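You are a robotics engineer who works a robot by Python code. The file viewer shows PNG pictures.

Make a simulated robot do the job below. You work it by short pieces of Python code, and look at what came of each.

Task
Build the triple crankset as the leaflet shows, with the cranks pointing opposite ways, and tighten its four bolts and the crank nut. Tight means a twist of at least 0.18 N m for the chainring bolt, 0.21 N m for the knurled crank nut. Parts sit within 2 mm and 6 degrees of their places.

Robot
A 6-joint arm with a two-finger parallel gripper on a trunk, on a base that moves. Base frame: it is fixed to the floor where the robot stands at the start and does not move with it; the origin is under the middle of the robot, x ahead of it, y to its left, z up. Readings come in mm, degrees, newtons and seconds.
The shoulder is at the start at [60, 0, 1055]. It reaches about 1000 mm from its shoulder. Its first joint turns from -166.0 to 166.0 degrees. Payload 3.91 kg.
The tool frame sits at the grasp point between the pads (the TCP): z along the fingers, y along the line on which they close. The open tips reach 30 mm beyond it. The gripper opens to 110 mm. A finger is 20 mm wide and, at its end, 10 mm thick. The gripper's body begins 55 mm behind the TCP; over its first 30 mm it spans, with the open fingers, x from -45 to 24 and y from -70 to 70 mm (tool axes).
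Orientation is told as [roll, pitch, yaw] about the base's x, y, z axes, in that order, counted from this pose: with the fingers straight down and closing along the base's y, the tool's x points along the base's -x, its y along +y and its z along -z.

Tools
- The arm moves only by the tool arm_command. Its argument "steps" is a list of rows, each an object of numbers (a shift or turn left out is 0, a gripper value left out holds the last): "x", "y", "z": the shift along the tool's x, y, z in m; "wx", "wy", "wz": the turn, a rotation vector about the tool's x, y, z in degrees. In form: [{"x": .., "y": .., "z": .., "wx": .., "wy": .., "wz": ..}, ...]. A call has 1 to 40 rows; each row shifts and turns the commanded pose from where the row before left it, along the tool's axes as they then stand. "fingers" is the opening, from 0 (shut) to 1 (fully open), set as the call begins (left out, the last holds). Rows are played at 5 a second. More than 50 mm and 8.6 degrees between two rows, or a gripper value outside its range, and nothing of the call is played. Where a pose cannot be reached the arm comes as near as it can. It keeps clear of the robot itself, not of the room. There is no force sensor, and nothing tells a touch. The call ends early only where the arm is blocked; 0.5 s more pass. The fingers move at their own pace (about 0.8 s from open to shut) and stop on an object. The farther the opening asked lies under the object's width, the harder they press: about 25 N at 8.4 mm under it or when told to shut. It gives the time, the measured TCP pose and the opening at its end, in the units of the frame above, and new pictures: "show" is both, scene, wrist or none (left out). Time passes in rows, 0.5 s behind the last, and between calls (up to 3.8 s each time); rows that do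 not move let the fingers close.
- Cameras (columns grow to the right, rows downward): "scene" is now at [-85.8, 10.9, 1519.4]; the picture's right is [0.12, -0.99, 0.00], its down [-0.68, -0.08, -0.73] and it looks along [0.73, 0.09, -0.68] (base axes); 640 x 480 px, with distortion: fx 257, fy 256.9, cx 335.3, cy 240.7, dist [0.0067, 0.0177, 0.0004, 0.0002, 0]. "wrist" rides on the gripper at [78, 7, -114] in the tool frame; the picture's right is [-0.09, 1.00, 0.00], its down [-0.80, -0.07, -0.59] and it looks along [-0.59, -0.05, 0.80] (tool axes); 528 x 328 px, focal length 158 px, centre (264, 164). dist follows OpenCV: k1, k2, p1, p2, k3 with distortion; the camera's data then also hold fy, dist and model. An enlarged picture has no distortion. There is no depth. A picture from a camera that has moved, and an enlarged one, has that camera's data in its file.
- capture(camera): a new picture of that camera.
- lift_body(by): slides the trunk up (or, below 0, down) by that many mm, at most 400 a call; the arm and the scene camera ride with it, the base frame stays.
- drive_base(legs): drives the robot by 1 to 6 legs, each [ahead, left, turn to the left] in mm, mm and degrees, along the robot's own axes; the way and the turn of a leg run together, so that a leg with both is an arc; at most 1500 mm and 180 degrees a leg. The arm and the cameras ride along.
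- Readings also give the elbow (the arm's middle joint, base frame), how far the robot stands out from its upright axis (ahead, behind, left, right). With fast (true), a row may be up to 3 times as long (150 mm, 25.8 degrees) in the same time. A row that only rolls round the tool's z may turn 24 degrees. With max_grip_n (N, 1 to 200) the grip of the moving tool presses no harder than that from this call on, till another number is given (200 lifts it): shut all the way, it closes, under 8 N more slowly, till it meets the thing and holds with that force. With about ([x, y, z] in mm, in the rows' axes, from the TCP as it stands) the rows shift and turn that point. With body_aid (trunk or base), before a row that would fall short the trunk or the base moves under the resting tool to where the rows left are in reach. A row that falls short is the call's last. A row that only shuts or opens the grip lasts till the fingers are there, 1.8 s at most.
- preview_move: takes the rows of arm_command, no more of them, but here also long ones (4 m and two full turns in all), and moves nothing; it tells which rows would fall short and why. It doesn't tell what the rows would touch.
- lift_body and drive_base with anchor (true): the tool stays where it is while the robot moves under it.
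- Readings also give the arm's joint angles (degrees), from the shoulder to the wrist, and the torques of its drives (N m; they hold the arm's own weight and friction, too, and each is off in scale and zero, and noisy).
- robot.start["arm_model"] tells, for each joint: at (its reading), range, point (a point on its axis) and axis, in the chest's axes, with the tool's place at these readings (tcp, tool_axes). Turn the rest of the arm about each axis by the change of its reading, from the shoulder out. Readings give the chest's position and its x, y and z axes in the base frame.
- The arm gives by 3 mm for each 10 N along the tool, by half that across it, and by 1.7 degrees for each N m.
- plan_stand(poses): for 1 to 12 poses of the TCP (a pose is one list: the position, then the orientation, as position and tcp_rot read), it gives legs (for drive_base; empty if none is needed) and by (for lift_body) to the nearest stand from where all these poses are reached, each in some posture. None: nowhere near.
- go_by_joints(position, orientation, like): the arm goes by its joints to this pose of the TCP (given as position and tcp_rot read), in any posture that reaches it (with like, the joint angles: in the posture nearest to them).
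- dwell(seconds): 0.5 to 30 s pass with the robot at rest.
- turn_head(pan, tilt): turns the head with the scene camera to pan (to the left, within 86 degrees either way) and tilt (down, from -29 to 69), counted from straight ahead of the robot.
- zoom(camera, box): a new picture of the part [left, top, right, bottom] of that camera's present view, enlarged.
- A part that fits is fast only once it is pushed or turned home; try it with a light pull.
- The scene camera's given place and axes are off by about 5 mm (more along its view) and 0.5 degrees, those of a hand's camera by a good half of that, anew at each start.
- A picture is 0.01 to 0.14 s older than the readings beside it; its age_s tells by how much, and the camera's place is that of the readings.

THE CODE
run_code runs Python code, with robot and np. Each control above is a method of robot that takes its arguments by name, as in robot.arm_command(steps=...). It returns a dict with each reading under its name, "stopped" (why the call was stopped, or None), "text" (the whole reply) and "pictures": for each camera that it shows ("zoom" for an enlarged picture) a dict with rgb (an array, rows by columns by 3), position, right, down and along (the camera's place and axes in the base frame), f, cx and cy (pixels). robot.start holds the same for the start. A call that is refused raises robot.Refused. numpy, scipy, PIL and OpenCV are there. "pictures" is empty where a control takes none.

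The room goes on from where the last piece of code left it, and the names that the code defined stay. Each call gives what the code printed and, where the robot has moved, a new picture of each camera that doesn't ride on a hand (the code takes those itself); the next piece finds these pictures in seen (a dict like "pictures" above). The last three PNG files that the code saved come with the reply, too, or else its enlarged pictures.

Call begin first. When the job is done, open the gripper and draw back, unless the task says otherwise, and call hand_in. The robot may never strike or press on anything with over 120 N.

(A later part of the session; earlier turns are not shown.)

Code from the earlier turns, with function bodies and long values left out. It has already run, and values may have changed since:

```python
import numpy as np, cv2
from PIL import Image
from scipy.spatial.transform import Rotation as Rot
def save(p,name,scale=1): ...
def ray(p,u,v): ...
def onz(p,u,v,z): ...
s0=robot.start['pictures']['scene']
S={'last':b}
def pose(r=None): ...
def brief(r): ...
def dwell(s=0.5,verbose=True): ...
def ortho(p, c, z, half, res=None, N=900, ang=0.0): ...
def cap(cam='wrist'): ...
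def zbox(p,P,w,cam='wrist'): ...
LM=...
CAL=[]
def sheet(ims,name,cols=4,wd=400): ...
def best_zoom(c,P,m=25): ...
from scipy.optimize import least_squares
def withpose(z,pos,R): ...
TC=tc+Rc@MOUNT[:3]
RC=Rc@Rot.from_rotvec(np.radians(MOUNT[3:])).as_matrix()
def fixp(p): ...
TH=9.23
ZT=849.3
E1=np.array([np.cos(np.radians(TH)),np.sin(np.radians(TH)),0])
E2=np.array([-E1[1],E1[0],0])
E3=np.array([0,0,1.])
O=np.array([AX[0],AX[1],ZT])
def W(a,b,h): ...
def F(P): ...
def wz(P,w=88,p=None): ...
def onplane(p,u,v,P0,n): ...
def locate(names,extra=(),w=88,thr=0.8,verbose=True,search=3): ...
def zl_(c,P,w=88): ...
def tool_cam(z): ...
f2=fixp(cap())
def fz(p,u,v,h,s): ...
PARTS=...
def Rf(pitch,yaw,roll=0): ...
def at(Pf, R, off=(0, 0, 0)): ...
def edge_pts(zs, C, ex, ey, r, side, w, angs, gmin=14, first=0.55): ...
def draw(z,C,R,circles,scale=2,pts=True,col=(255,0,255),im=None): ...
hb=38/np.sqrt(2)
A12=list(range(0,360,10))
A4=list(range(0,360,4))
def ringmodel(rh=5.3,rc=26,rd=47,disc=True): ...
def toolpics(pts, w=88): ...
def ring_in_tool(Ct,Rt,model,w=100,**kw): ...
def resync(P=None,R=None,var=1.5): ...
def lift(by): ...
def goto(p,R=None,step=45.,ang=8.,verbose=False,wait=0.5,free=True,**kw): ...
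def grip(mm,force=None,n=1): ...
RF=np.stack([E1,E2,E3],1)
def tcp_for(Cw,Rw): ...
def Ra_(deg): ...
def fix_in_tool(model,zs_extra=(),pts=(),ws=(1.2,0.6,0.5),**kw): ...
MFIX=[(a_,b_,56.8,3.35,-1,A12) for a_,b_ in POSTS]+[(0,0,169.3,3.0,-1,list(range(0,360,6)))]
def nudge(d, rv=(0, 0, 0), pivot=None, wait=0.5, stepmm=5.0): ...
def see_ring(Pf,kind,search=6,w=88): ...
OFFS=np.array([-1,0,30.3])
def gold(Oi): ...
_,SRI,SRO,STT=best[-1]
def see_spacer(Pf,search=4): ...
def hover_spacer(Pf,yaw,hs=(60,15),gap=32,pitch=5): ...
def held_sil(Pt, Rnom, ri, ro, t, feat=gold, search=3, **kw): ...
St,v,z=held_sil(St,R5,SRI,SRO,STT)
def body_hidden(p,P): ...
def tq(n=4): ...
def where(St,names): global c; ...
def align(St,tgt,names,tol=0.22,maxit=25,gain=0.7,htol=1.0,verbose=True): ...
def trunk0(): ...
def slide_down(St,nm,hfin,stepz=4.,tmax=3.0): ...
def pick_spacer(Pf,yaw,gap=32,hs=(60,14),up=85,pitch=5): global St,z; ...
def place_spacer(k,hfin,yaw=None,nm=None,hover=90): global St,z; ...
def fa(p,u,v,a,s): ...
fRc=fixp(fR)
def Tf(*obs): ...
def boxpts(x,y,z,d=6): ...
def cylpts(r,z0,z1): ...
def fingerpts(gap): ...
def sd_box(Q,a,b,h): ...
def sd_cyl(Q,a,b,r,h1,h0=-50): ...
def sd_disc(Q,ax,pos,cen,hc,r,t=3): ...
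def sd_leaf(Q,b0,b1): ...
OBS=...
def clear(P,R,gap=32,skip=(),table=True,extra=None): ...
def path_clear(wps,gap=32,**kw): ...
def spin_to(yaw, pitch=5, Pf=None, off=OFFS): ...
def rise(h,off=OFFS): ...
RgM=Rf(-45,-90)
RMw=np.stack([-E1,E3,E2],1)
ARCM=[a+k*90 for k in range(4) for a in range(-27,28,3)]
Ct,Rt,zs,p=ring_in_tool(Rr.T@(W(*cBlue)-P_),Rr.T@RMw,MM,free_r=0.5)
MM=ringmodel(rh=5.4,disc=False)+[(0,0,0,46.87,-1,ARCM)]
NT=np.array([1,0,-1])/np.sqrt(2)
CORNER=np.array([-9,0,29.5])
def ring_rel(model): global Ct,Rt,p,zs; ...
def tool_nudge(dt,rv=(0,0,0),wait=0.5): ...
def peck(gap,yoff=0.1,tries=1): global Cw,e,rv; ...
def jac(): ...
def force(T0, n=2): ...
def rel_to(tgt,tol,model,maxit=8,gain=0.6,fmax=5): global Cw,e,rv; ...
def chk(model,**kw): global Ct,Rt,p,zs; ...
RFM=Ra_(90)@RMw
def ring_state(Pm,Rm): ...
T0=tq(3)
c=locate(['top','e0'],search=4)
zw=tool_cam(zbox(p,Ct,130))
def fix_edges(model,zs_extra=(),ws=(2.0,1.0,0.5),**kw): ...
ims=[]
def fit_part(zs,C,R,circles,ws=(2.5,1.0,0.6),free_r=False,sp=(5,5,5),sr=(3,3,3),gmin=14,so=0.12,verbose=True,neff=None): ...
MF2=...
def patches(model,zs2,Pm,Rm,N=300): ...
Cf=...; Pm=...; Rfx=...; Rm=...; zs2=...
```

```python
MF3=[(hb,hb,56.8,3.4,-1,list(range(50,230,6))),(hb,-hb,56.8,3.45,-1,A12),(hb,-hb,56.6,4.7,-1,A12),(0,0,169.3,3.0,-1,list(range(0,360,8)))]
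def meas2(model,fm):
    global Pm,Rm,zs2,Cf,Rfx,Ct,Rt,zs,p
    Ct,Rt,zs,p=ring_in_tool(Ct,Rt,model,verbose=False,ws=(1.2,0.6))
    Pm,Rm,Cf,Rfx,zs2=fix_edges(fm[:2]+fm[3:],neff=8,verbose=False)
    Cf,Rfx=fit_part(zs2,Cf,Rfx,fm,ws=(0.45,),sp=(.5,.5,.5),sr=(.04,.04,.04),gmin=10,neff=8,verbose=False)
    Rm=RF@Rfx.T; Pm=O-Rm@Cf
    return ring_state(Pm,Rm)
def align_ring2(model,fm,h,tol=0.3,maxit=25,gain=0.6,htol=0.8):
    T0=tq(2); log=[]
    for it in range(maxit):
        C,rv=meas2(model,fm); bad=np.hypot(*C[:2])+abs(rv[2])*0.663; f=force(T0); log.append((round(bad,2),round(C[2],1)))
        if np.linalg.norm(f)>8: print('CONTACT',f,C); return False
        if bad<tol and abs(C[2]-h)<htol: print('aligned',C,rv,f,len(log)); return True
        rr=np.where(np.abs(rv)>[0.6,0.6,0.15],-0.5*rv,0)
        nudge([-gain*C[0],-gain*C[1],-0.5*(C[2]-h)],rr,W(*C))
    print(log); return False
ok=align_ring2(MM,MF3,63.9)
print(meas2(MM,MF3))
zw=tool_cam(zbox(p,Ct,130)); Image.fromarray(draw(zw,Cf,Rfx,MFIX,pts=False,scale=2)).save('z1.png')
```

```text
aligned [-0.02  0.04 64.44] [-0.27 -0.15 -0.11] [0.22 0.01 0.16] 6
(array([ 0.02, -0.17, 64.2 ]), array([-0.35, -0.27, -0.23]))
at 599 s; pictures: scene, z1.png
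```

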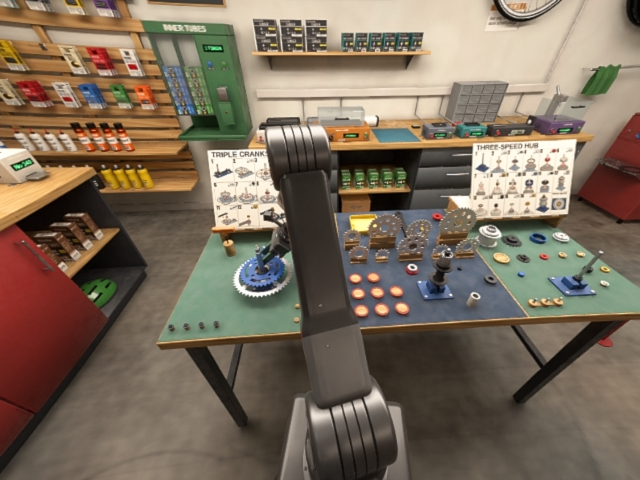

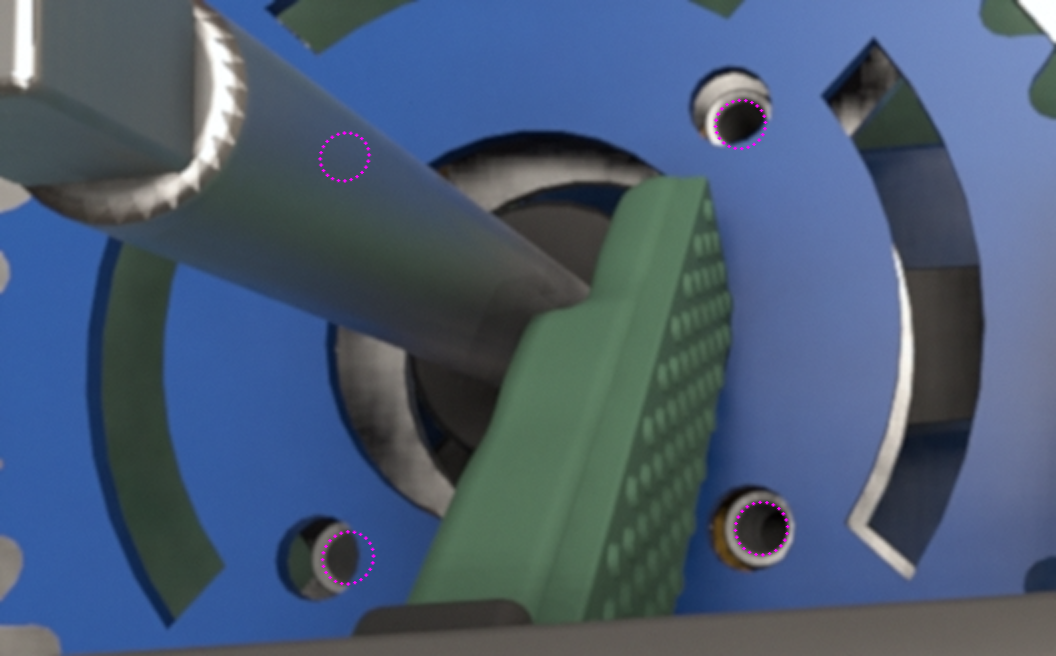

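```python
T0=tq(3)
for k in range(5):
    lift(-1.0); dwell(0.5,False); C,rv=meas2(MM,MF3); f=force(T0); print(C,rv,f)
    if f[2]>1.5: break
patches(MF3,zs2,Pm,Rm,N=200)
```

```text
[ 0.07 -0.5  63.05] [-0.26 -0.21 -0.18] [ 0.17  0.24 -0.21]
[ 0.14 -0.29 62.87] [-0.27 -0.08 -0.16] [-0.04 -0.86  2.71]
at 602 s; pictures: scene, s.png
```

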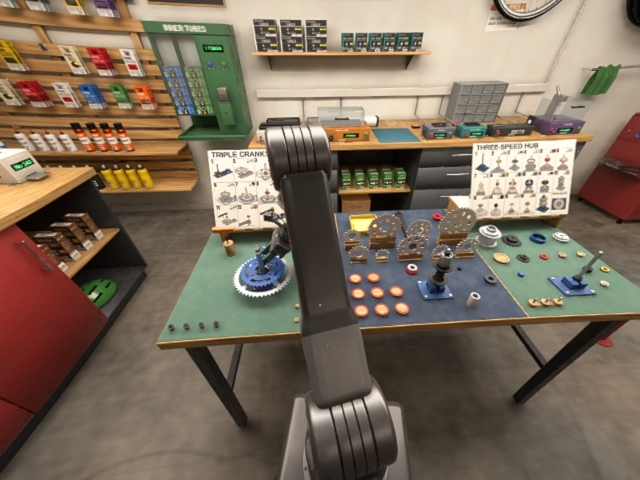

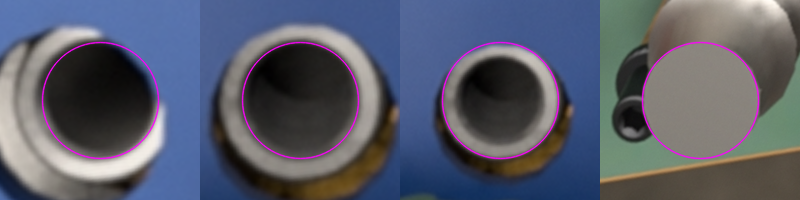

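```python
lift(0.9); dwell(0.5,False); C,rv=meas2(MM,MF3); f=force(T0); print(C,rv,f)
ok=np.hypot(*C[:2])+abs(rv[2])*0.663<0.45
if not ok: ok=align_ring2(MM,MF3,63.3,tol=0.35,htol=0.7)
if ok:
    print(grip(51.5)); dwell(0.5,False)
    p=tool_cam(cap()); zw=tool_cam(zbox(p,Ct,130)); save(zw,'z1.png',2)
```

```text
[ 0.09 -0.24 62.69] [-0.3  -0.16 -0.26] [0.15 0.78 0.92]
51.0
at 605 s; pictures: scene, z1.png
```

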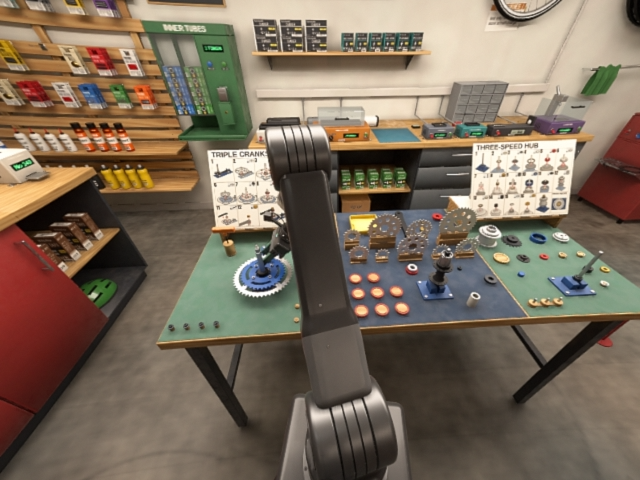

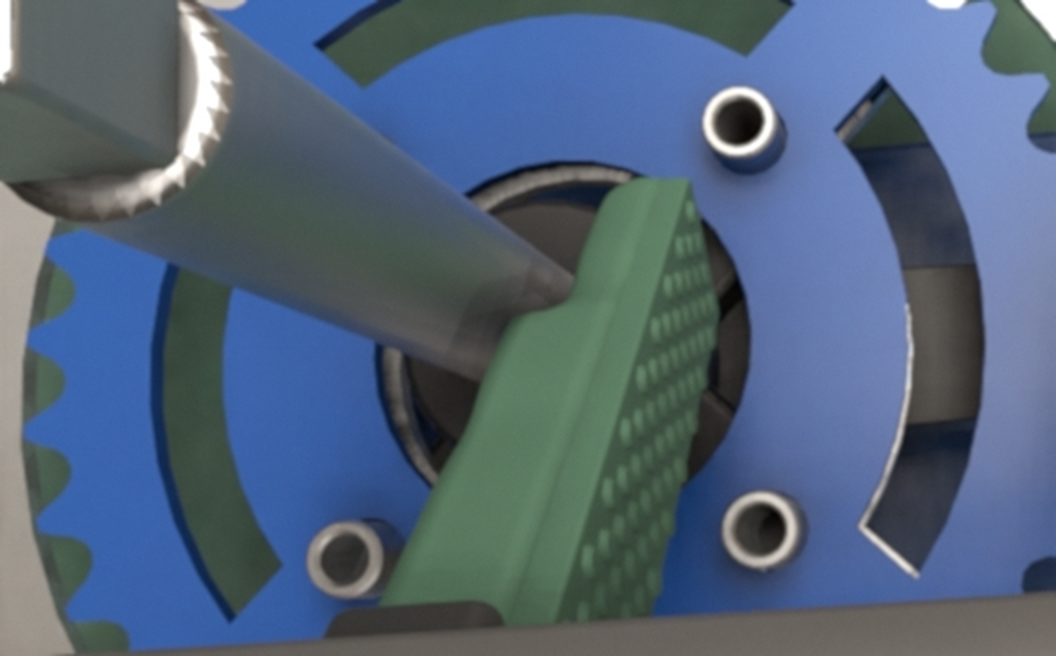

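```python
lift(5); nudge([6,-4,6]); p0,Ra,_=S['cmd']; goto(p0-60*Ra[:,2],step=15); trunk0()
goto(at([-10,-40,130],Rf(40,-90),OFFS)+E1*0+[0,0,60],Rf(40,-90),fingers=1.0)
c=locate(['p0','p1','p2','p3','top','e0'],search=4)
z=zl_(c,W(0,0,50),130)
MMo=[(0,0,0,26,1,A4),(0,0,0,46.87,-1,ARCM),(0,0,0,57.32,1,ARCM)]
C_,R_=fit_part([z],W(0,0,50.4),RF,MMo,sp=(.3,.3,3),sr=(1,1,.01)); print(F(C_))
Image.fromarray(draw(z,C_,R_,MMo,scale=1.6)).save('z1.png')
```

```text
loc ['p0', 'p1', 'p2', 'p3', 'top'] corr [-0.17  0.04 -0.21 -0.    0.04  0.03] sd [0.22 0.23 0.28] maxres 0.6 TCP F [ -6.83 -62.72 212.08] rpy [  0.22  39.85 -80.29]
fit n 220 inl 149 rms 0.13 dx [ 0.06  0.54 -1.5  -0.28 -0.28  0.  ] sd [0.03 0.03 0.13 0.13 0.17 0.01] 
[ 0.06  0.54 48.9 ]
at 612 s; pictures: scene, z1.png
```

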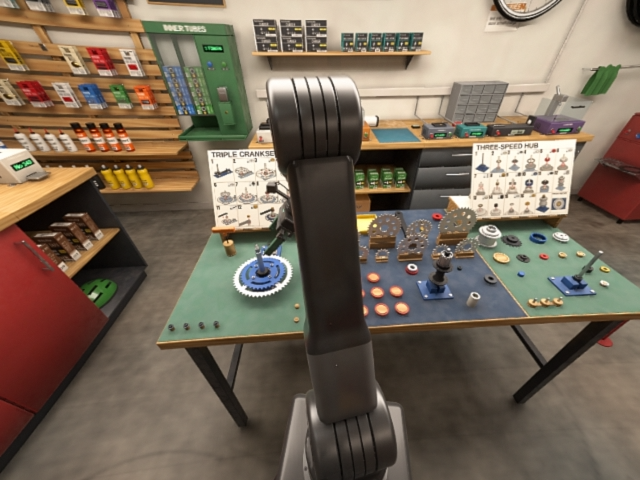

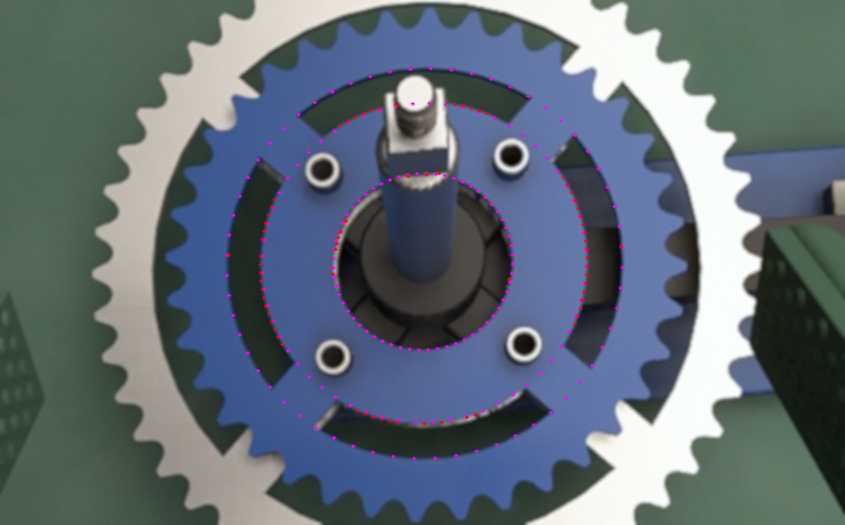

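```python
for zt_ in (860,875,900): print(zt_,onz(s0,301,368,zt_),onz(s0,404,380,zt_))
# trunk corner seen by the wrist camera in the calibration flight
pz=fixp(CAL[5]['full']); save(CAL[9]['full'],'w.png',2)
print(F([2.1,0.3,0]))
spin_to(-45,Pf=[-120,-150,250])
```

```text
860 [154.11 123.37 860.  ] [ 156.43 -125.28  860.  ]
875 [148.65 120.82 875.  ] [ 150.92 -122.19  875.  ]
900 [139.56 116.55 900.  ] [ 141.74 -117.02  900.  ]
[-556.16 -216.   -849.3 ]
at 614 s; pictures: scene, w.png
```

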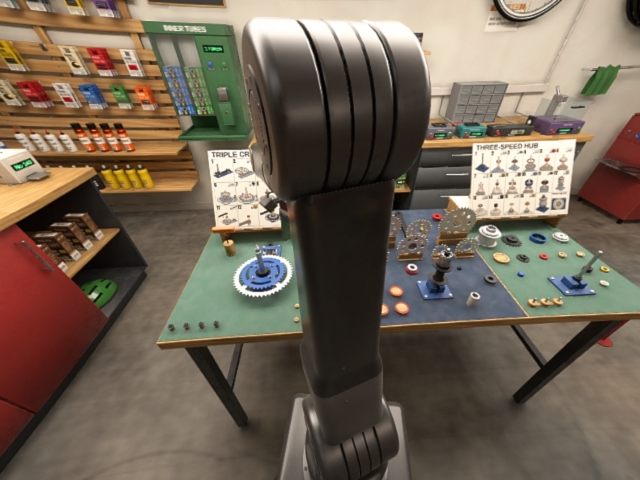

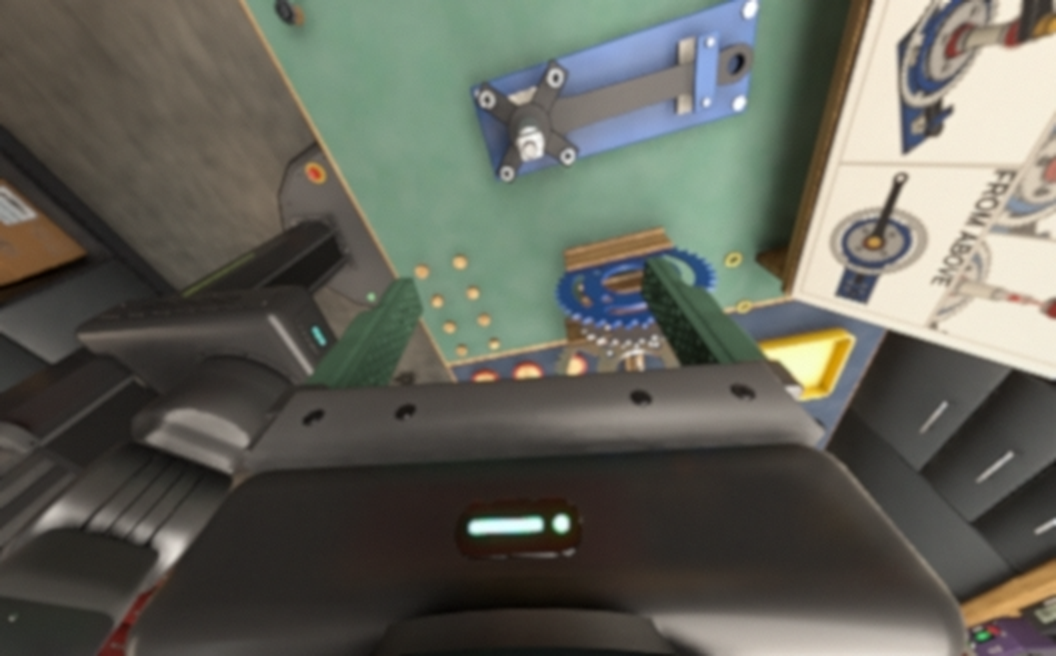

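```python
def drive_to(a,b,hd=TH):
    x,y,h=S['last']['robot x, y, heading']; d=(W(a,b,0)-[x,y,0])[:2]; Rz=Rot.from_euler('z',-h,degrees=True).as_matrix()[:2,:2]; d=Rz@d
    r=robot.drive_base(legs=[[float(d[0]),float(d[1]),float(hd-h)]]); S['last']=r
    x,y,h=r['robot x, y, heading']; print('robot at',F([x,y,ZT])[:2],h,r['stopped'],[l for l in r['text'].split('\n') if 'bump' in l])
    dwell(0.5,False); resync()
drive_to(-540,-400); drive_to(-402,-400)
print(brief(S['last']),F(pose()[0]))
```

```text
robot at [-527.51 -395.72] 8.9 None []
robot at [-401.3  -400.22] 9.5 None []
t=618.9 p=[578.0, 43.5, 1127.7] rpy=[0.0, 4.9, -26.3] gap=110.1 q=[-27.3, 14.6, 0.0, 91.3, 4.5, 76.3, 62.0] stop=None [  19.22 -265.73  278.4 ]
at 619 s; pictures: scene
```

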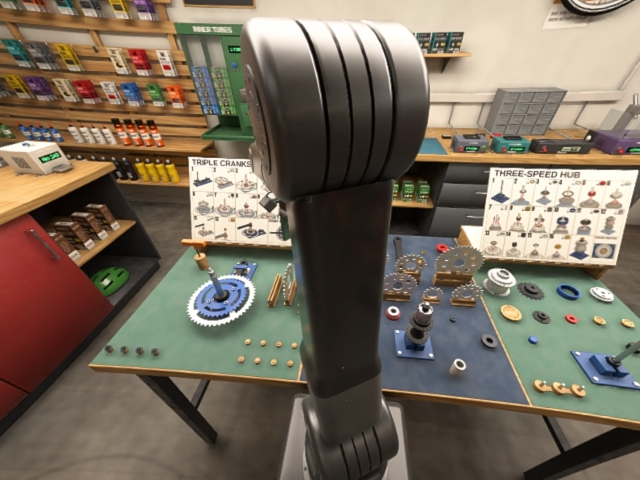

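```python
del OBS['blue']; OBS['bluering']=lambda Q:sd_cyl(Q,0,0,76,51,45)
spin_to(-90,Pf=[0,-60,215],pitch=15)
c=locate(['p0','p1','p2','p3','top','e0'],search=8)
spin_to(-100,Pf=[150,-500,235]); spin_to(-100,Pf=[317.7,-516,225]); print(brief(S['last']))
pick_spacer(PARTS['s6'],-100,up=225,hs=(110,50,14))
spin_to(-100,Pf=[100,-450,230],off=St); spin_to(-105,Pf=[-hb,-hb-60,220],off=St); print(brief(S['last']))
place_spacer(0,53.4,hover=200)
```

```text
loc ['p0', 'p1', 'p2', 'p3', 'top'] corr [ 0.16 -0.49 -0.75 -0.02  0.03 -0.03] sd [0.22 0.2  0.31] maxres 0.6 TCP F [ -1.36 -63.82 241.78] rpy [ -0.21  14.86 -80.46]
t=626.7 p=[912.2, -156.5, 1104.5] rpy=[0.1, 4.9, -90.9] gap=110.1 q=[6.3, 51.4, 0.0, 38.0, 4.9, 90.0, 94.1] stop=None
spacer [ 318.25 -517.8     2.  ] score 0.96
spacer [ 318.42 -517.5     2.  ] score 0.98
spacer [ 317.93 -516.56    2.  ] score 0.98
touch at 1.6 dT [1.57 1.01]
held [-0.55  0.15 28.93] 0.94 [19.9, 16.1, 15.7] 15.7
t=650.4 p=[503.7, 213.7, 1100.2] rpy=[0.1, 5.4, -95.9] gap=15.7 q=[-51.8, 20.2, 0.0, 89.3, 2.2, 65.4, 156.4] stop=None
held [-0.55  0.27 28.93] 0.89
seen ['p1', 'p2', 'p3', 'top', 'e0'] [-25.67 -27.53  64.87] [0.09 0.13 0.11]
aligned [0.19 0.03 0.6 ] [1.37, 0.69, 0.19] ['p1', 'p2', 'p3', 'top', 'e0']
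entry [-26.87 -26.65  56.31] dT [ 0.07 -0.03] moved [-0.4  -0.12 -0.04] 0.87
down [-27.05 -26.36  53.62] dT [ 0.58 -0.09]
at 665 s; pictures: scene, z1.png
```

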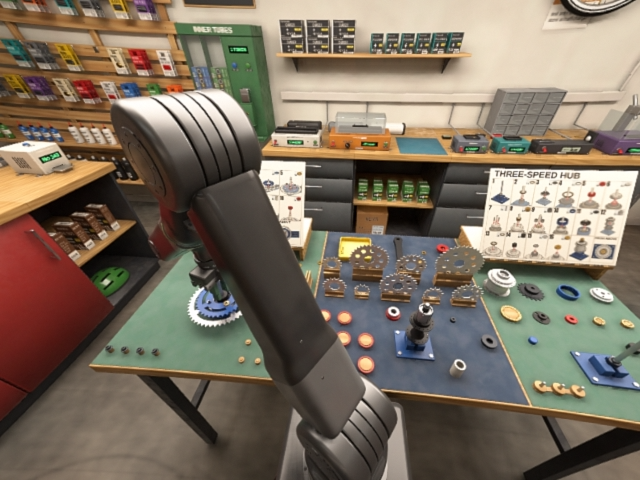

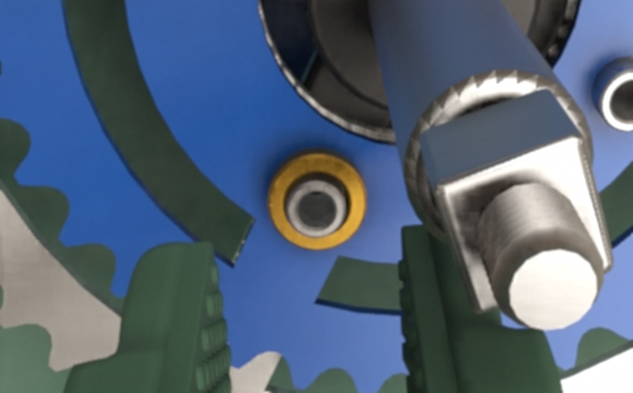

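```python
rise(225)
spin_to(-60,Pf=[120,-520,230]); spin_to(-60,Pf=[318,-675,215]); print(brief(S['last']))
pick_spacer(PARTS['s7'],-60,up=215,hs=(110,50,14))
spin_to(-70,Pf=[100,-480,230],off=St); spin_to(-73,Pf=[hb,-hb-40,215],off=St)
place_spacer(2,53.4,hover=200)
```

```text
t=672.8 p=[939.7, -310.6, 1094.9] rpy=[0.2, 5.3, -50.6] gap=23.4 q=[18.6, 63.4, 0.0, 17.0, 3.7, 103.3, 42.4] stop=None
spacer [ 317.09 -676.29    2.  ] score 0.95
spacer [ 318.76 -676.39    2.  ] score 0.96
spacer [ 317.79 -675.96    2.  ] score 0.97
touch at 1.5 dT [2.35 0.99]
held [-1.27  0.11 28.87] 0.94 [19.5, 16.3, 15.3] 15.3
held [-1.37  0.04 28.86] 0.88
seen ['p1', 'p3', 'e0'] [ 27.9  -27.63  64.26] [0.17 0.16 0.17]
aligned [-0.26  0.12  0.51] [1.28, 0.5, 0.75, 0.29] ['p1', 'p3', 'e0']
entry [ 27.14 -27.08  56.62] dT [0.01 0.03] moved [-0.04  0.03 -0.  ] 0.88
down [ 26.92 -27.32  53.82] dT [0.37 0.01]
at 713 s; pictures: scene, z1.png
```

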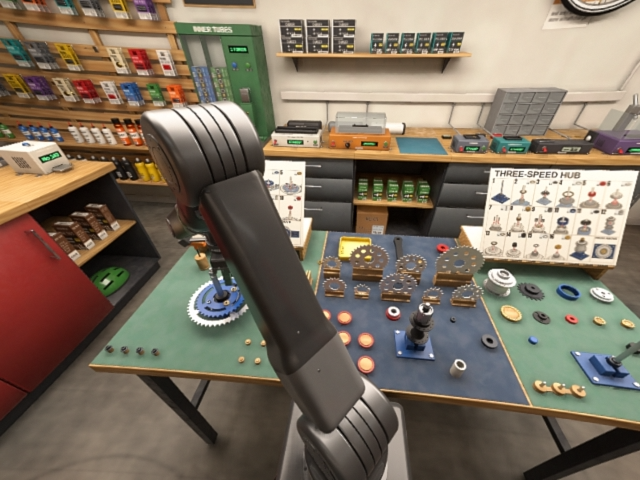

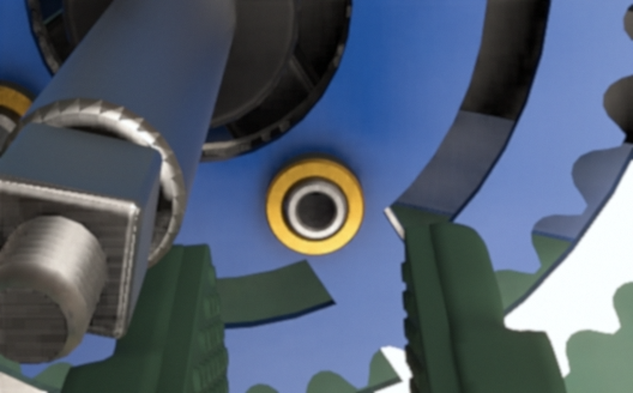

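```python
rise(225)
spin_to(0,Pf=[170,-250,215],pitch=8); cA=fixp(cap()); zA2=wz(W(205,-250,40),230); save(zA2,'z1.png',2.4)
spin_to(90,Pf=[200,-300,250],pitch=-12); cB=fixp(cap()); zB2=wz(W(205,-250,40),260); save(zB2,'z2.png',2.4)
```

```text
at 722 s; pictures: scene, z1.png, z2.png
```

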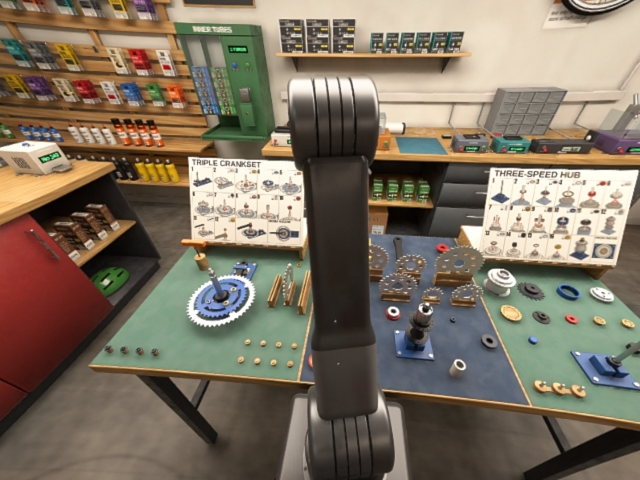

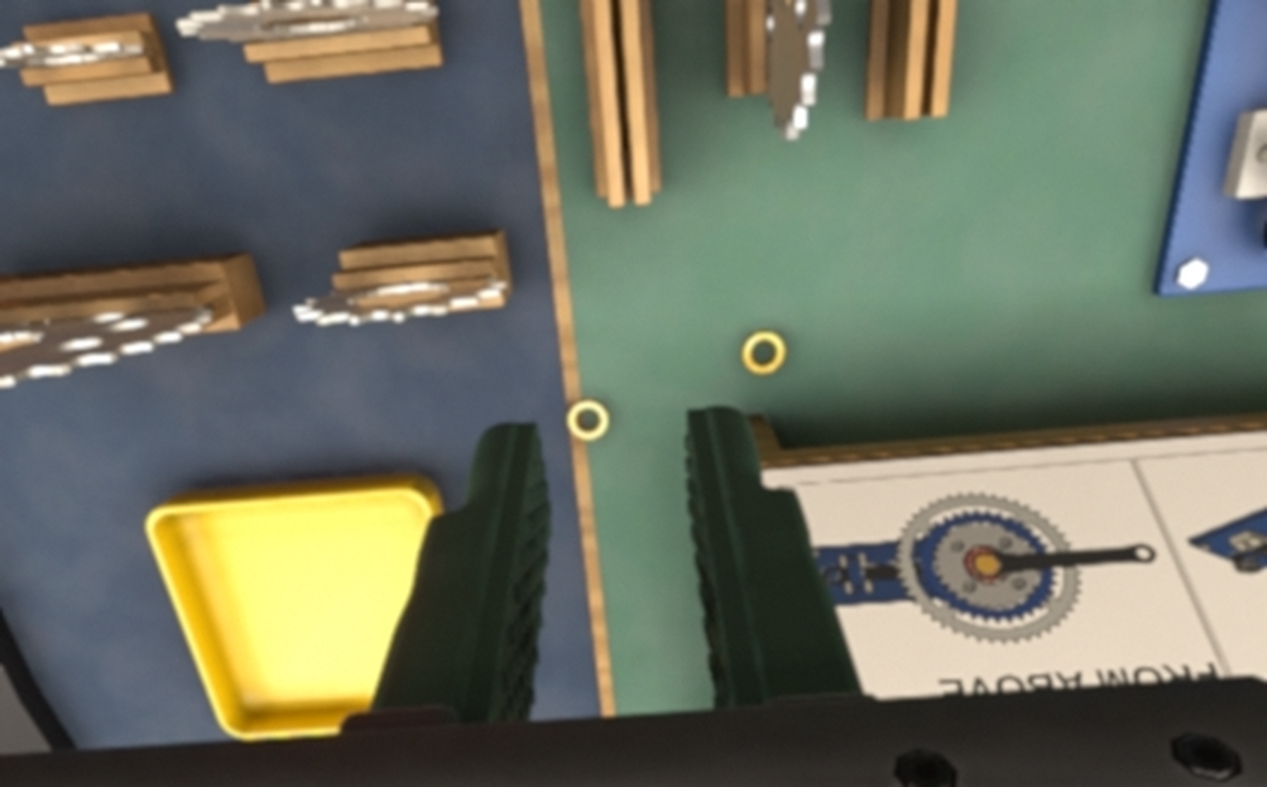

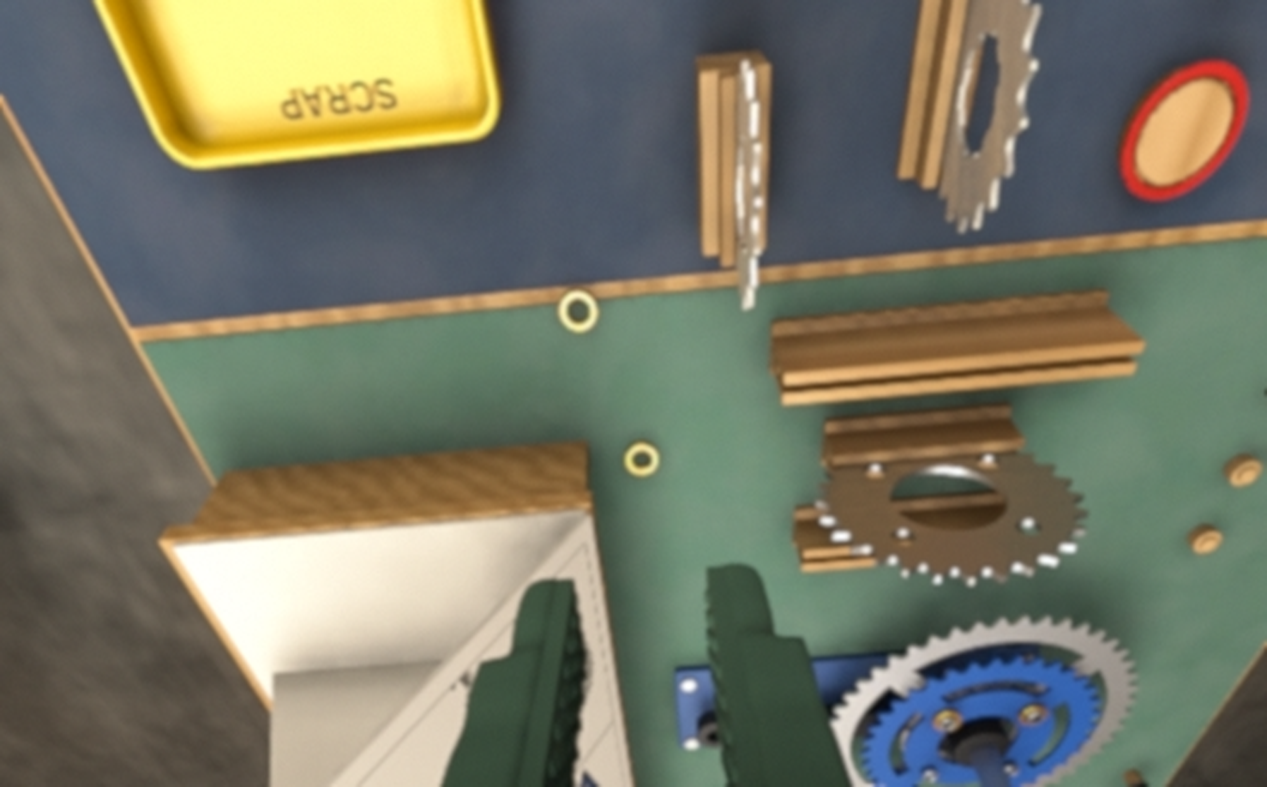

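```python
print('s2',fz(zA2,763,353,3,2.4),fz(zB2,641,459,3,2.4),'s3',fz(zA2,588,420,3,2.4),fz(zB2,578,311,3,2.4))
print('ledge corner',Tf((zB2,593,507,2.4),(fRc,366,218,2)),Tf((zB2,593,507,2.4),(f2,858,92,2)))
n=E1; 
def line_tri(pa,uv1,uv2,pb,uv,s=2.4):
    o,r1=ray(pa,uv1[0]/s,uv1[1]/s); _,r2=ray(pa,uv2[0]/s,uv2[1]/s); nn=np.cross(r1,r2); return F(onplane(pb,uv[0]/s,uv[1]/s,o,nn))
print('shelf front top',line_tri(zA2,(770,458),(1260,420),zB2,(594,508)),'board foot',line_tri(zA2,(770,468),(1260,432),zB2,(590,512)),'foot',fz(zB2,588,444,0,2.4))
print('sprocket ends',Tf((zA2,505,288,2.4),(zB2,748,305,2.4)),Tf((zA2,297,314,2.4),(zB2,746,60,2.4)))
print('sprocket top',fa(zA2,395,318,163,2.4))
print('board edge',[F(onplane(zB2,u/2.4,v/2.4,W(0,-207,0),E2)) for u,v in [(588,513),(460,655),(335,785)]])
```

```text
s2 [ 203.11 -195.14    3.  ] [ 204.76 -196.98    3.  ] s3 [ 225.46 -269.85    3.  ] [ 226.88 -271.26    3.  ]
ledge corner (array([ 225.89, -207.48,   65.23]), array([3., 3.])) (array([ 227.04, -205.62,   59.18]), array([1.2, 1.2]))
shelf front top [ 226.62 -207.74   61.12] board foot [ 228.05 -209.78   67.23] foot [ 231.17 -206.1     0.  ]
sprocket ends (array([ 158.57, -289.15,   61.63]), array([0.3, 0.3])) (array([ 160.83, -360.08,   63.  ]), array([0.2, 0.2]))
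sprocket top [ 163.   -324.17   74.47]
board edge [array([ 229.42, -207.  ,   63.62]), array([ 276.37, -207.  ,  152.24]), array([ 310.46, -207.  ,  211.26])]
at 722 s; pictures: none, as the robot has not moved
```

```python
def sd_leaf(Q,b0,b1):
    n=np.array([-0.866,0,0.5])
    d=np.stack([(Q-[228,0,64])@n,np.maximum(b0-Q[:,1],Q[:,1]-b1),Q[:,2]-335,226-Q[:,0]],1); 
    return np.linalg.norm(np.maximum(d,0),axis=1)+np.minimum(d.max(1),0)
OBS['leaflet']=lambda Q:sd_leaf(Q,-210,214)
OBS['back']=lambda Q:np.min([np.minimum(sd_disc(Q,0,161,b,top-r,r),sd_box(Q,(150,174),(b-.8*r,b+.8*r),(-9,ht))) for b,r,top,ht in [(-324.5,37,100,48),(-455,70,168,65),(-597,54,135,60),(-760,82,185,70)]],0)
PARTS['s2']=np.array([204,-196,2.]); PARTS['s3']=np.array([226,-270.5,2.])
for k in ('s2','s3'):
    for pitch in (5,10,15,-5,-10):
        rs=[(clear(at([*PARTS[k][:2],1],Rf(pitch,y),OFFS),Rf(pitch,y),26),y) for y in range(-130,200,10)]
        rs.sort(key=lambda t:-t[0][0]); print(k,pitch,[(y,d) for d,y in rs[:3]])
```

```text
s2 5 [(160, (-2.9, 'cam', 'leaflet')), (150, (-3.7, 'rail', 'leaflet')), (-120, (-7.0, 'fingers', 'leaflet'))]
s2 10 [(150, (0.1, 'fingers', 'leaflet')), (160, (-1.6, 'cam', 'leaflet')), (-130, (-4.7, 'cam', 'leaflet'))]
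s2 15 [(180, (1.5, 'cam', 'leaflet')), (160, (1.3, 'cam', 'leaflet')), (170, (0.4, 'cam', 'leaflet'))]
s2 -5 [(0, (1.0, 'cam', 'small')), (10, (0.5, 'cam', 'small')), (20, (-0.9, 'conn', 'leaflet'))]
s2 -10 [(20, (6.5, 'cam', 'small')), (30, (2.8, 'conn', 'leaflet')), (-10, (2.1, 'cam', 'small'))]
s3 5 [(190, (12.6, 'rail', 'leaflet')), (80, (10.5, 'conn', 'leaflet')), (70, (10.3, 'conn', 'leaflet'))]
s3 10 [(-50, (10.5, 'rail', 'back')), (-40, (6.9, 'body', 'leaflet')), (190, (5.6, 'conn', 'back'))]
s3 15 [(-50, (15.4, 'rail', 'back')), (-40, (13.0, 'body', 'leaflet')), (-60, (8.4, 'rail', 'back'))]
s3 -5 [(40, (16.7, 'conn', 'leaflet')), (50, (13.8, 'cam', 'back')), (30, (10.2, 'conn', 'leaflet'))]
s3 -10 [(30, (17.9, 'cam', 'back')), (40, (17.6, 'cam', 'back')), (20, (11.6, 'conn', 'leaflet'))]
at 722 s; pictures: none, as the robot has not moved
```

```python
def off_for(pitch):
    # tool point that lies on the bench under the spacer's centre when the low tip corner touches
    s=np.sign(pitch); corner=np.array([-10.2*s+0.2,0,30.7]); R=Rf(pitch,0); up=R.T@E3; along=np.cross([0,1,0],up); along*=np.sign(along[0])*s
    th=np.radians(abs(pitch)); d=min(9.0,1.5*(1/np.tan(th)-np.tan(th))/2+0.5)
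    return corner+along*d
for pitch in (-15,-20,-25,-30,20,25,30,35):
    of=off_for(pitch)
    rs=[(clear(at([*PARTS['s2'][:2],0.5],Rf(pitch,y),of),Rf(pitch,y),26),y) for y in range(-130,200,10)]
    rs.sort(key=lambda t:-t[0][0]); print(pitch,of,[(y,d) for d,y in rs[:3]])
for y in (70,75,80): print(y,path_clear([(at([*PARTS['s3'][:2],h],Rf(5,y),OFFS),Rf(5,y)) for h in (0,230)],gap=30))
```

```text
-15 [ 7.41  0.   31.5 ] [(-10, (1.3, 'cam', 'small')), (20, (-0.3, 'fingers', 'leaflet')), (0, (-1.3, 'cam', 'small'))]
-20 [ 8.25  0.   31.48] [(-10, (0.1, 'cam', 'small')), (20, (-0.5, 'fingers', 'leaflet')), (0, (-1.2, 'cam', 'small'))]
-25 [ 8.81  0.   31.44] [(-10, (1.5, 'cam', 'small')), (20, (-0.3, 'fingers', 'leaflet')), (0, (-1.4, 'brk', 'small'))]
-30 [ 9.22  0.   31.38] [(-10, (2.2, 'fingers', 'leaflet')), (20, (0.2, 'fingers', 'leaflet')), (-20, (-1.0, 'fingers', 'leaflet'))]
20 [-7.85  0.   31.48] [(180, (4.8, 'fingers', 'leaflet')), (190, (2.2, 'fingers', 'leaflet')), (170, (1.0, 'fingers', 'leaflet'))]
25 [-8.41  0.   31.44] [(180, (4.4, 'conn', 'small')), (190, (2.4, 'fingers', 'leaflet')), (170, (1.2, 'fingers', 'leaflet'))]
30 [-8.82  0.   31.38] [(180, (-0.1, 'conn', 'small')), (160, (-2.9, 'conn', 'small')), (170, (-2.9, 'conn', 'small'))]
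35 [-9.14  0.   31.3 ] [(170, (-2.7, 'conn', 'small')), (190, (-2.7, 'conn', 'small')), (160, (-2.9, 'conn', 'small'))]
70 (10.0, 'conn', 'leaflet')
75 (10.5, 'conn', 'leaflet')
80 (10.4, 'conn', 'leaflet')
at 722 s; pictures: none, as the robot has not moved
```

```python
OBS['leaflet']=lambda Q:np.minimum(np.maximum(sd_leaf(Q,-210,214),47-Q[:,2]),sd_box(Q,(230,470),(-208,-190),(-9,50)))
for pitch in (5,0,-5,-8,-12):
    of=np.array([0,0,30.7]) if pitch==0 else off_for(pitch); rs=[]
    for y in range(-130,200,10):
        for s_ in (-43,43):
            R=Rf(pitch,y); P=at([*PARTS['s2'][:2],0.5],R,of+[0,s_,0]); rs.append((clear(P,R,110),y,s_))
    rs.sort(key=lambda t:-t[0][0]); print(pitch,[(y,s_,d) for d,y,s_ in rs[:3]])
```

```text
5 [(180, -43, (6.6, 'conn', 'back')), (140, -43, (-1.3, 'fingers', 'leaflet')), (170, -43, (-2.3, 'fingers', 'back'))]
0 [(180, -43, (8.3, 'conn', 'back')), (170, -43, (0.5, 'fingers', 'back')), (40, -43, (-0.6, 'fingers', 'leaflet'))]
-5 [(180, -43, (8.3, 'fingers', 'leaflet')), (0, -43, (3.5, 'conn', 'leaflet')), (0, 43, (3.5, 'conn', 'leaflet'))]
-8 [(180, -43, (9.0, 'fingers', 'leaflet')), (0, -43, (6.2, 'conn', 'leaflet')), (0, 43, (6.2, 'conn', 'leaflet'))]
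-12 [(0, -43, (10.1, 'fingers', 'leaflet')), (10, 43, (9.3, 'conn', 'leaflet')), (0, 43, (8.0, 'body', 'back'))]
at 722 s; pictures: none, as the robot has not moved
```

```python
spin_to(75,Pf=[226,-270.5,225]); print(brief(S['last']))
pick_spacer(PARTS['s3'],75,gap=30,up=225,hs=(130,60,14))
spin_to(90,Pf=[100,-200,230],off=St); spin_to(107,Pf=[-hb,hb+10,215],off=St)
place_spacer(1,53.4,hover=200)
```

```text
t=723.8 p=[783.2, 75.7, 1104.2] rpy=[-0.3, 5.0, 84.0] gap=24.6 q=[-20.5, 40.4, 0.0, 59.4, -4.3, 82.7, -53.4] stop=None
spacer [ 226.33 -271.49    2.  ] score 0.80
spacer [ 226.28 -271.04    2.  ] score 0.85
spacer [ 225.48 -270.27    2.  ] score 0.84
touch at 1.1 dT [1.62 0.62]
held [-1.48  0.1  28.85] 0.93 [20.8, 16.0, 15.5] 15.5
held [-1.62  0.1  28.84] 0.86
seen ['p0', 'p2', 'top', 'e0'] [-28.27  27.02  64.76] [0.08 0.13 0.11]
aligned [-0.12 -0.27 -0.56] [1.41, 0.85, 0.29, 1.01, 0.75, 0.63, 0.77, 0.6, 1.2, 0.73, 0.76, 0.3] ['p0', 'p2', 'top', 'e0']
entry [-27.37  27.04  56.42] dT [ 0.19 -0.13] moved [-0.11 -0.09 -0.01] 0.87
down [-27.37  27.01  53.66] dT [0.57 0.85]
at 773 s; pictures: scene, z1.png
```

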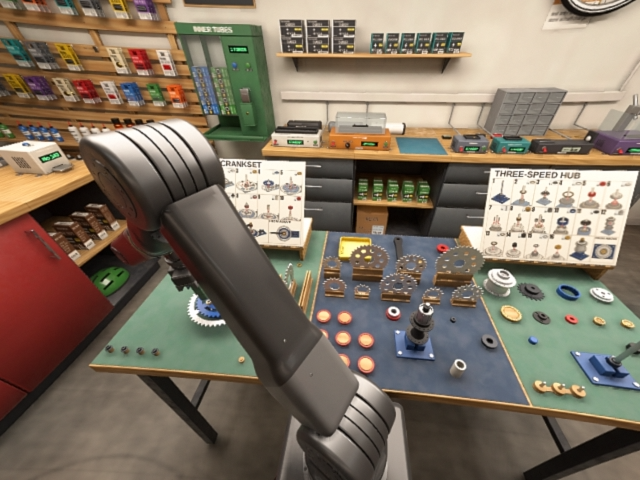

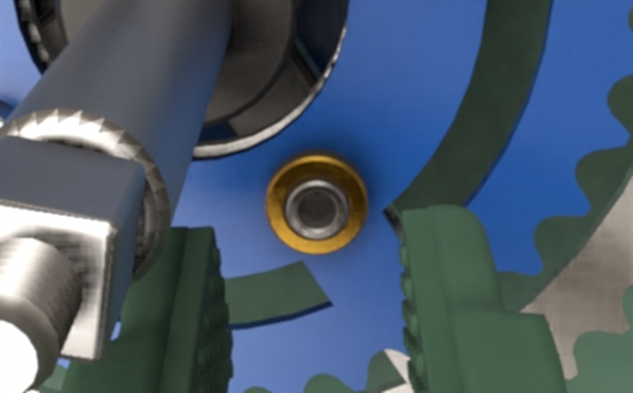

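```python
rise(225)
spin_to(0,Pf=[120,-120,225],pitch=-12)
R12=Rf(-12,0); of12=off_for(-12); print(of12)
Ps=np.array([204,-196,2.])
print(path_clear([(at([*Ps[:2],h],R12,of12+[0,-42,0]),R12) for h in (0.5,225)],gap=110))
for h in (160,70,15):
    goto(at([*Ps[:2],h],R12,of12+[0,-42,0]),R12,step=20,fingers=1.0)
    Q,v,z=see_spacer(Ps,search=6); print(Q,v)
    if v>0.8: Ps=Q
save(cap(),'w.png',2)
```

```text
[ 6.62  0.   31.5 ]
(6.3, 'fingers', 'leaflet')
[ 203.46 -195.24    2.  ] 0.9849216938018799
[ 204.45 -196.19    2.  ] 0.9719089269638062
[ 203.53 -193.91    2.  ] 0.9423636794090271
at 785 s; pictures: scene, w.png
```

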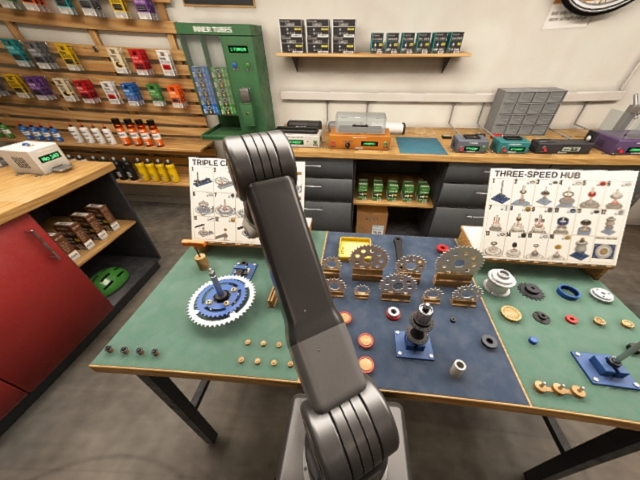

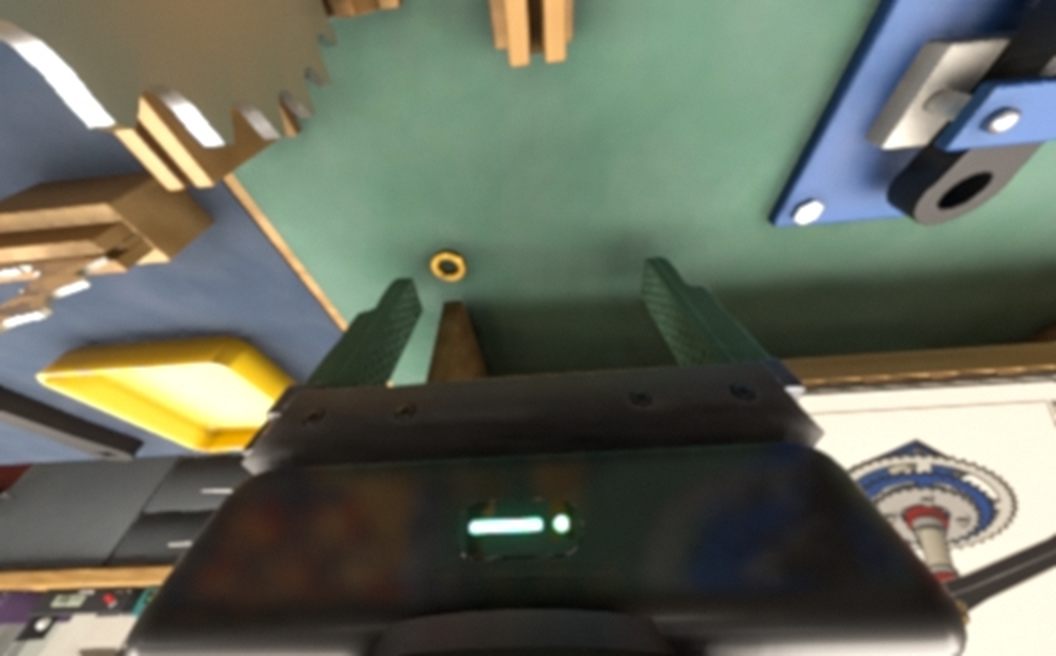

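```python
def touch_down(off,T0,hstart=1.5,fth=2.0,maxn=7,stepz=0.9,h_table=0):
    h=F(pose()[0]+pose()[1]@off)[2]-h_table
    if h>hstart+0.5: lift(-(h-hstart))
    for it in range(maxn):
        dwell(0.5,False); f=force(T0); h=F(pose()[0]+pose()[1]@off)[2]
        if f[2]>fth: print('touch at %.1f'%h,f); return True
        lift(-stepz)
    print('no touch',h,f); return False
goto(at([*Ps[:2],5],R12,of12+[0,-41,0]),R12,step=5); T0=tq(3)
Q,v,z=see_spacer(Ps); P_,Rr=pose(); print('spacer in tool',Rr.T@(W(*Q)-P_))
touch_down(of12,T0); lift(1.3)
UP12=R12.T@E3
for g_ in (90,70,50,30,21):
    grip(g_,6); Pt,v,z=held_sil(of12+UP12*1.9+[0,-max(0,g_/2-8.5),0],R12,SRI,SRO,STT,search=5); print(g_,Pt,round(v,2))
    if v<0.7: break
save(z,'z1.png',1.2)
```

```text
spacer in tool [  6.56 -41.32  35.31]
touch at -0.8 [0.46 0.37 2.3 ]
90 [  4.54 -37.07  30.  ] 0.88
70 [  4.09 -26.92  30.1 ] 0.88
50 [  3.62 -17.23  30.2 ] 0.89
30 [ 4.37 -6.44 30.04] 0.9
21 [ 4.16 -2.59 30.08] 0.89
at 803 s; pictures: scene, z1.png
```

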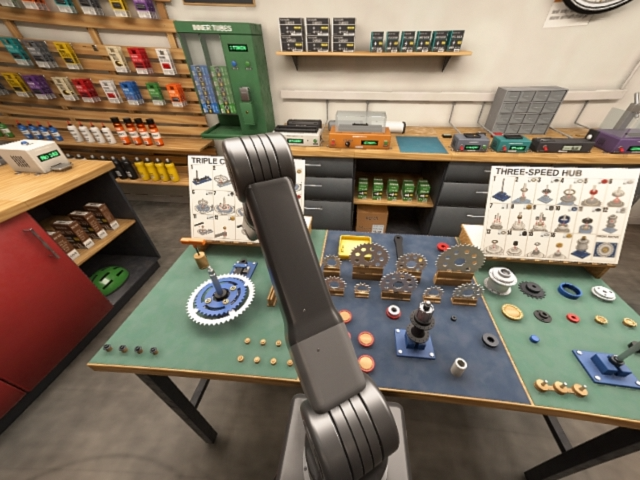

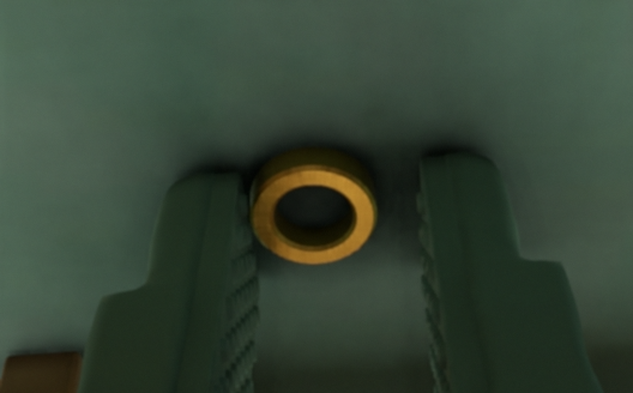

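```python
print(grip(0,10),grip(0,200)); lift(6); nudge([-8,0,20],stepmm=10); trunk0()
Pt,v,z=held_sil(of12+UP12*1.9,R12,SRI,SRO,STT,search=5); print(Pt,v,S['last']['finger_gap'])
assert v>0.8
nudge([-10,0,190],stepmm=25)
goto(at([-60,-140,215],R12,of12),R12); goto(at([-150,0,215],R12,of12),R12)
print(clear(at([-150,0,0],R12,of12),R12,30), clear(at([-150,0,0],Rf(5,17),OFFS),Rf(5,17),30))
goto(at([-150,0,7],R12,of12),R12,step=20); T0=tq(3); touch_down(of12,T0,hstart=0.8)
grip(26); lift(8); nudge([0,0,50],stepmm=20); trunk0()
pick_spacer([-148,0],17,up=100)
goto(at([-110,110,100],Rf(5,17),St),Rf(5,17)); nudge([0,0,110],stepmm=30); goto(at([hb+10,hb+10,210],Rf(5,17),St),Rf(5,17))
place_spacer(3,53.4,hover=200)
```

```text
16.0 15.4
[ 3.97  0.1  30.12] 0.8889877796173096 15.4
(41.0, 'fingers', 'bigring') (31.2, 'fingers', 'bigring')
touch at 0.0 [ 0.5  -0.03  4.17]
spacer [-149.59   -0.33    2.  ] score 0.97
spacer [-149.58   -0.46    2.  ] score 0.95
touch at -0.3 dT [2.13 0.88]
held [-2.06  0.14 28.8 ] 0.94 [21.0, 16.1, 15.9] 15.8
held [-2.22  0.24 28.79] 0.83
seen ['p0', 'p1', 'top'] [25.58 29.2  62.87] [0.16 0.11 0.13]
aligned [ 0.01 -0.36  1.17] [2.66, 0.75, 0.8, 0.36] ['p0', 'p1', 'top']
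entry [26.68 26.43 56.64] dT [0.09 0.32] moved [-0.43  0.03 -0.04] 0.84
down [26.61 26.53 53.81] dT [0.28 0.6 ]
at 872 s; pictures: scene, z1.png
```

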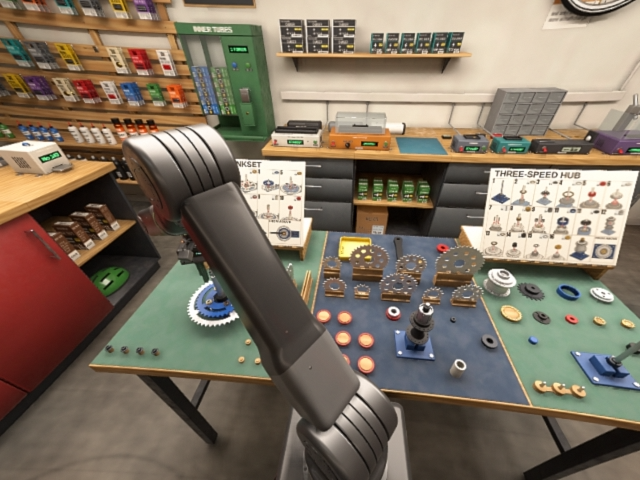

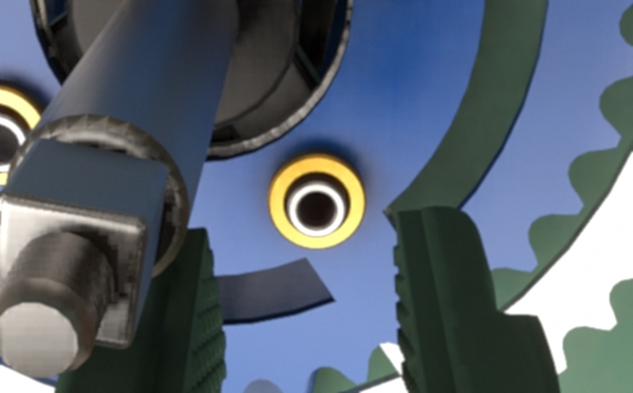

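```python
rise(225)
cS=np.array([64.4,-194.3,62.5]); YS=np.array([0,-41.6,0])
Pq=W(*cS)-RgM@(CORNER-16*NT+YS)
print(path_clear([(Pq+[0,0,190],RgM),(Pq,RgM),(Pq-RgM@NT*19,RgM)],gap=40,skip=('small',)))
spin_to(-90,Pf=[90,-130,250]); goto(Pq+[0,0,190],RgM,fingers=39/110); goto(Pq,RgM,step=20,verbose=True)
MS=ringmodel(rh=5.35,disc=False)
CMw=W(*cS); RMw_=RMw.copy()
P_,Rr=pose(); Ct,Rt,zs,p=ring_in_tool(Rr.T@(CMw-P_),Rr.T@RMw_,MS,ws=(3,1.5,0.6),free_r=0.3)
CMw=P_+Rr@Ct; RMw_=Rr@Rt; print(F(CMw),np.degrees(Rot.from_matrix(RMw.T@RMw_).as_rotvec()))
Image.fromarray(draw(zs[-1],Ct,Rt,MS)).save('z1.png')
```

```text
(17.3, 'fingers', 'rackM')
t=884.0 p=[645.4, 171.0, 927.5] rpy=[0.0, -44.8, -80.9] gap=38.4 q=[-46.2, 57.9, 0.0, 73.9, -29.0, 84.7, 149.1] stop=None
fit n 204 inl 176 rms 0.08 dx [-0.45  1.98 -0.43 -0.08 -0.    0.05] sd [0.03 0.03 0.12 0.14 0.12 0.04] r [ 5.31  5.32  5.32  5.34 25.93]
[  64.85 -194.73   64.48] [-0.08 -0.    0.05]
at 884 s; pictures: scene, z1.png
```

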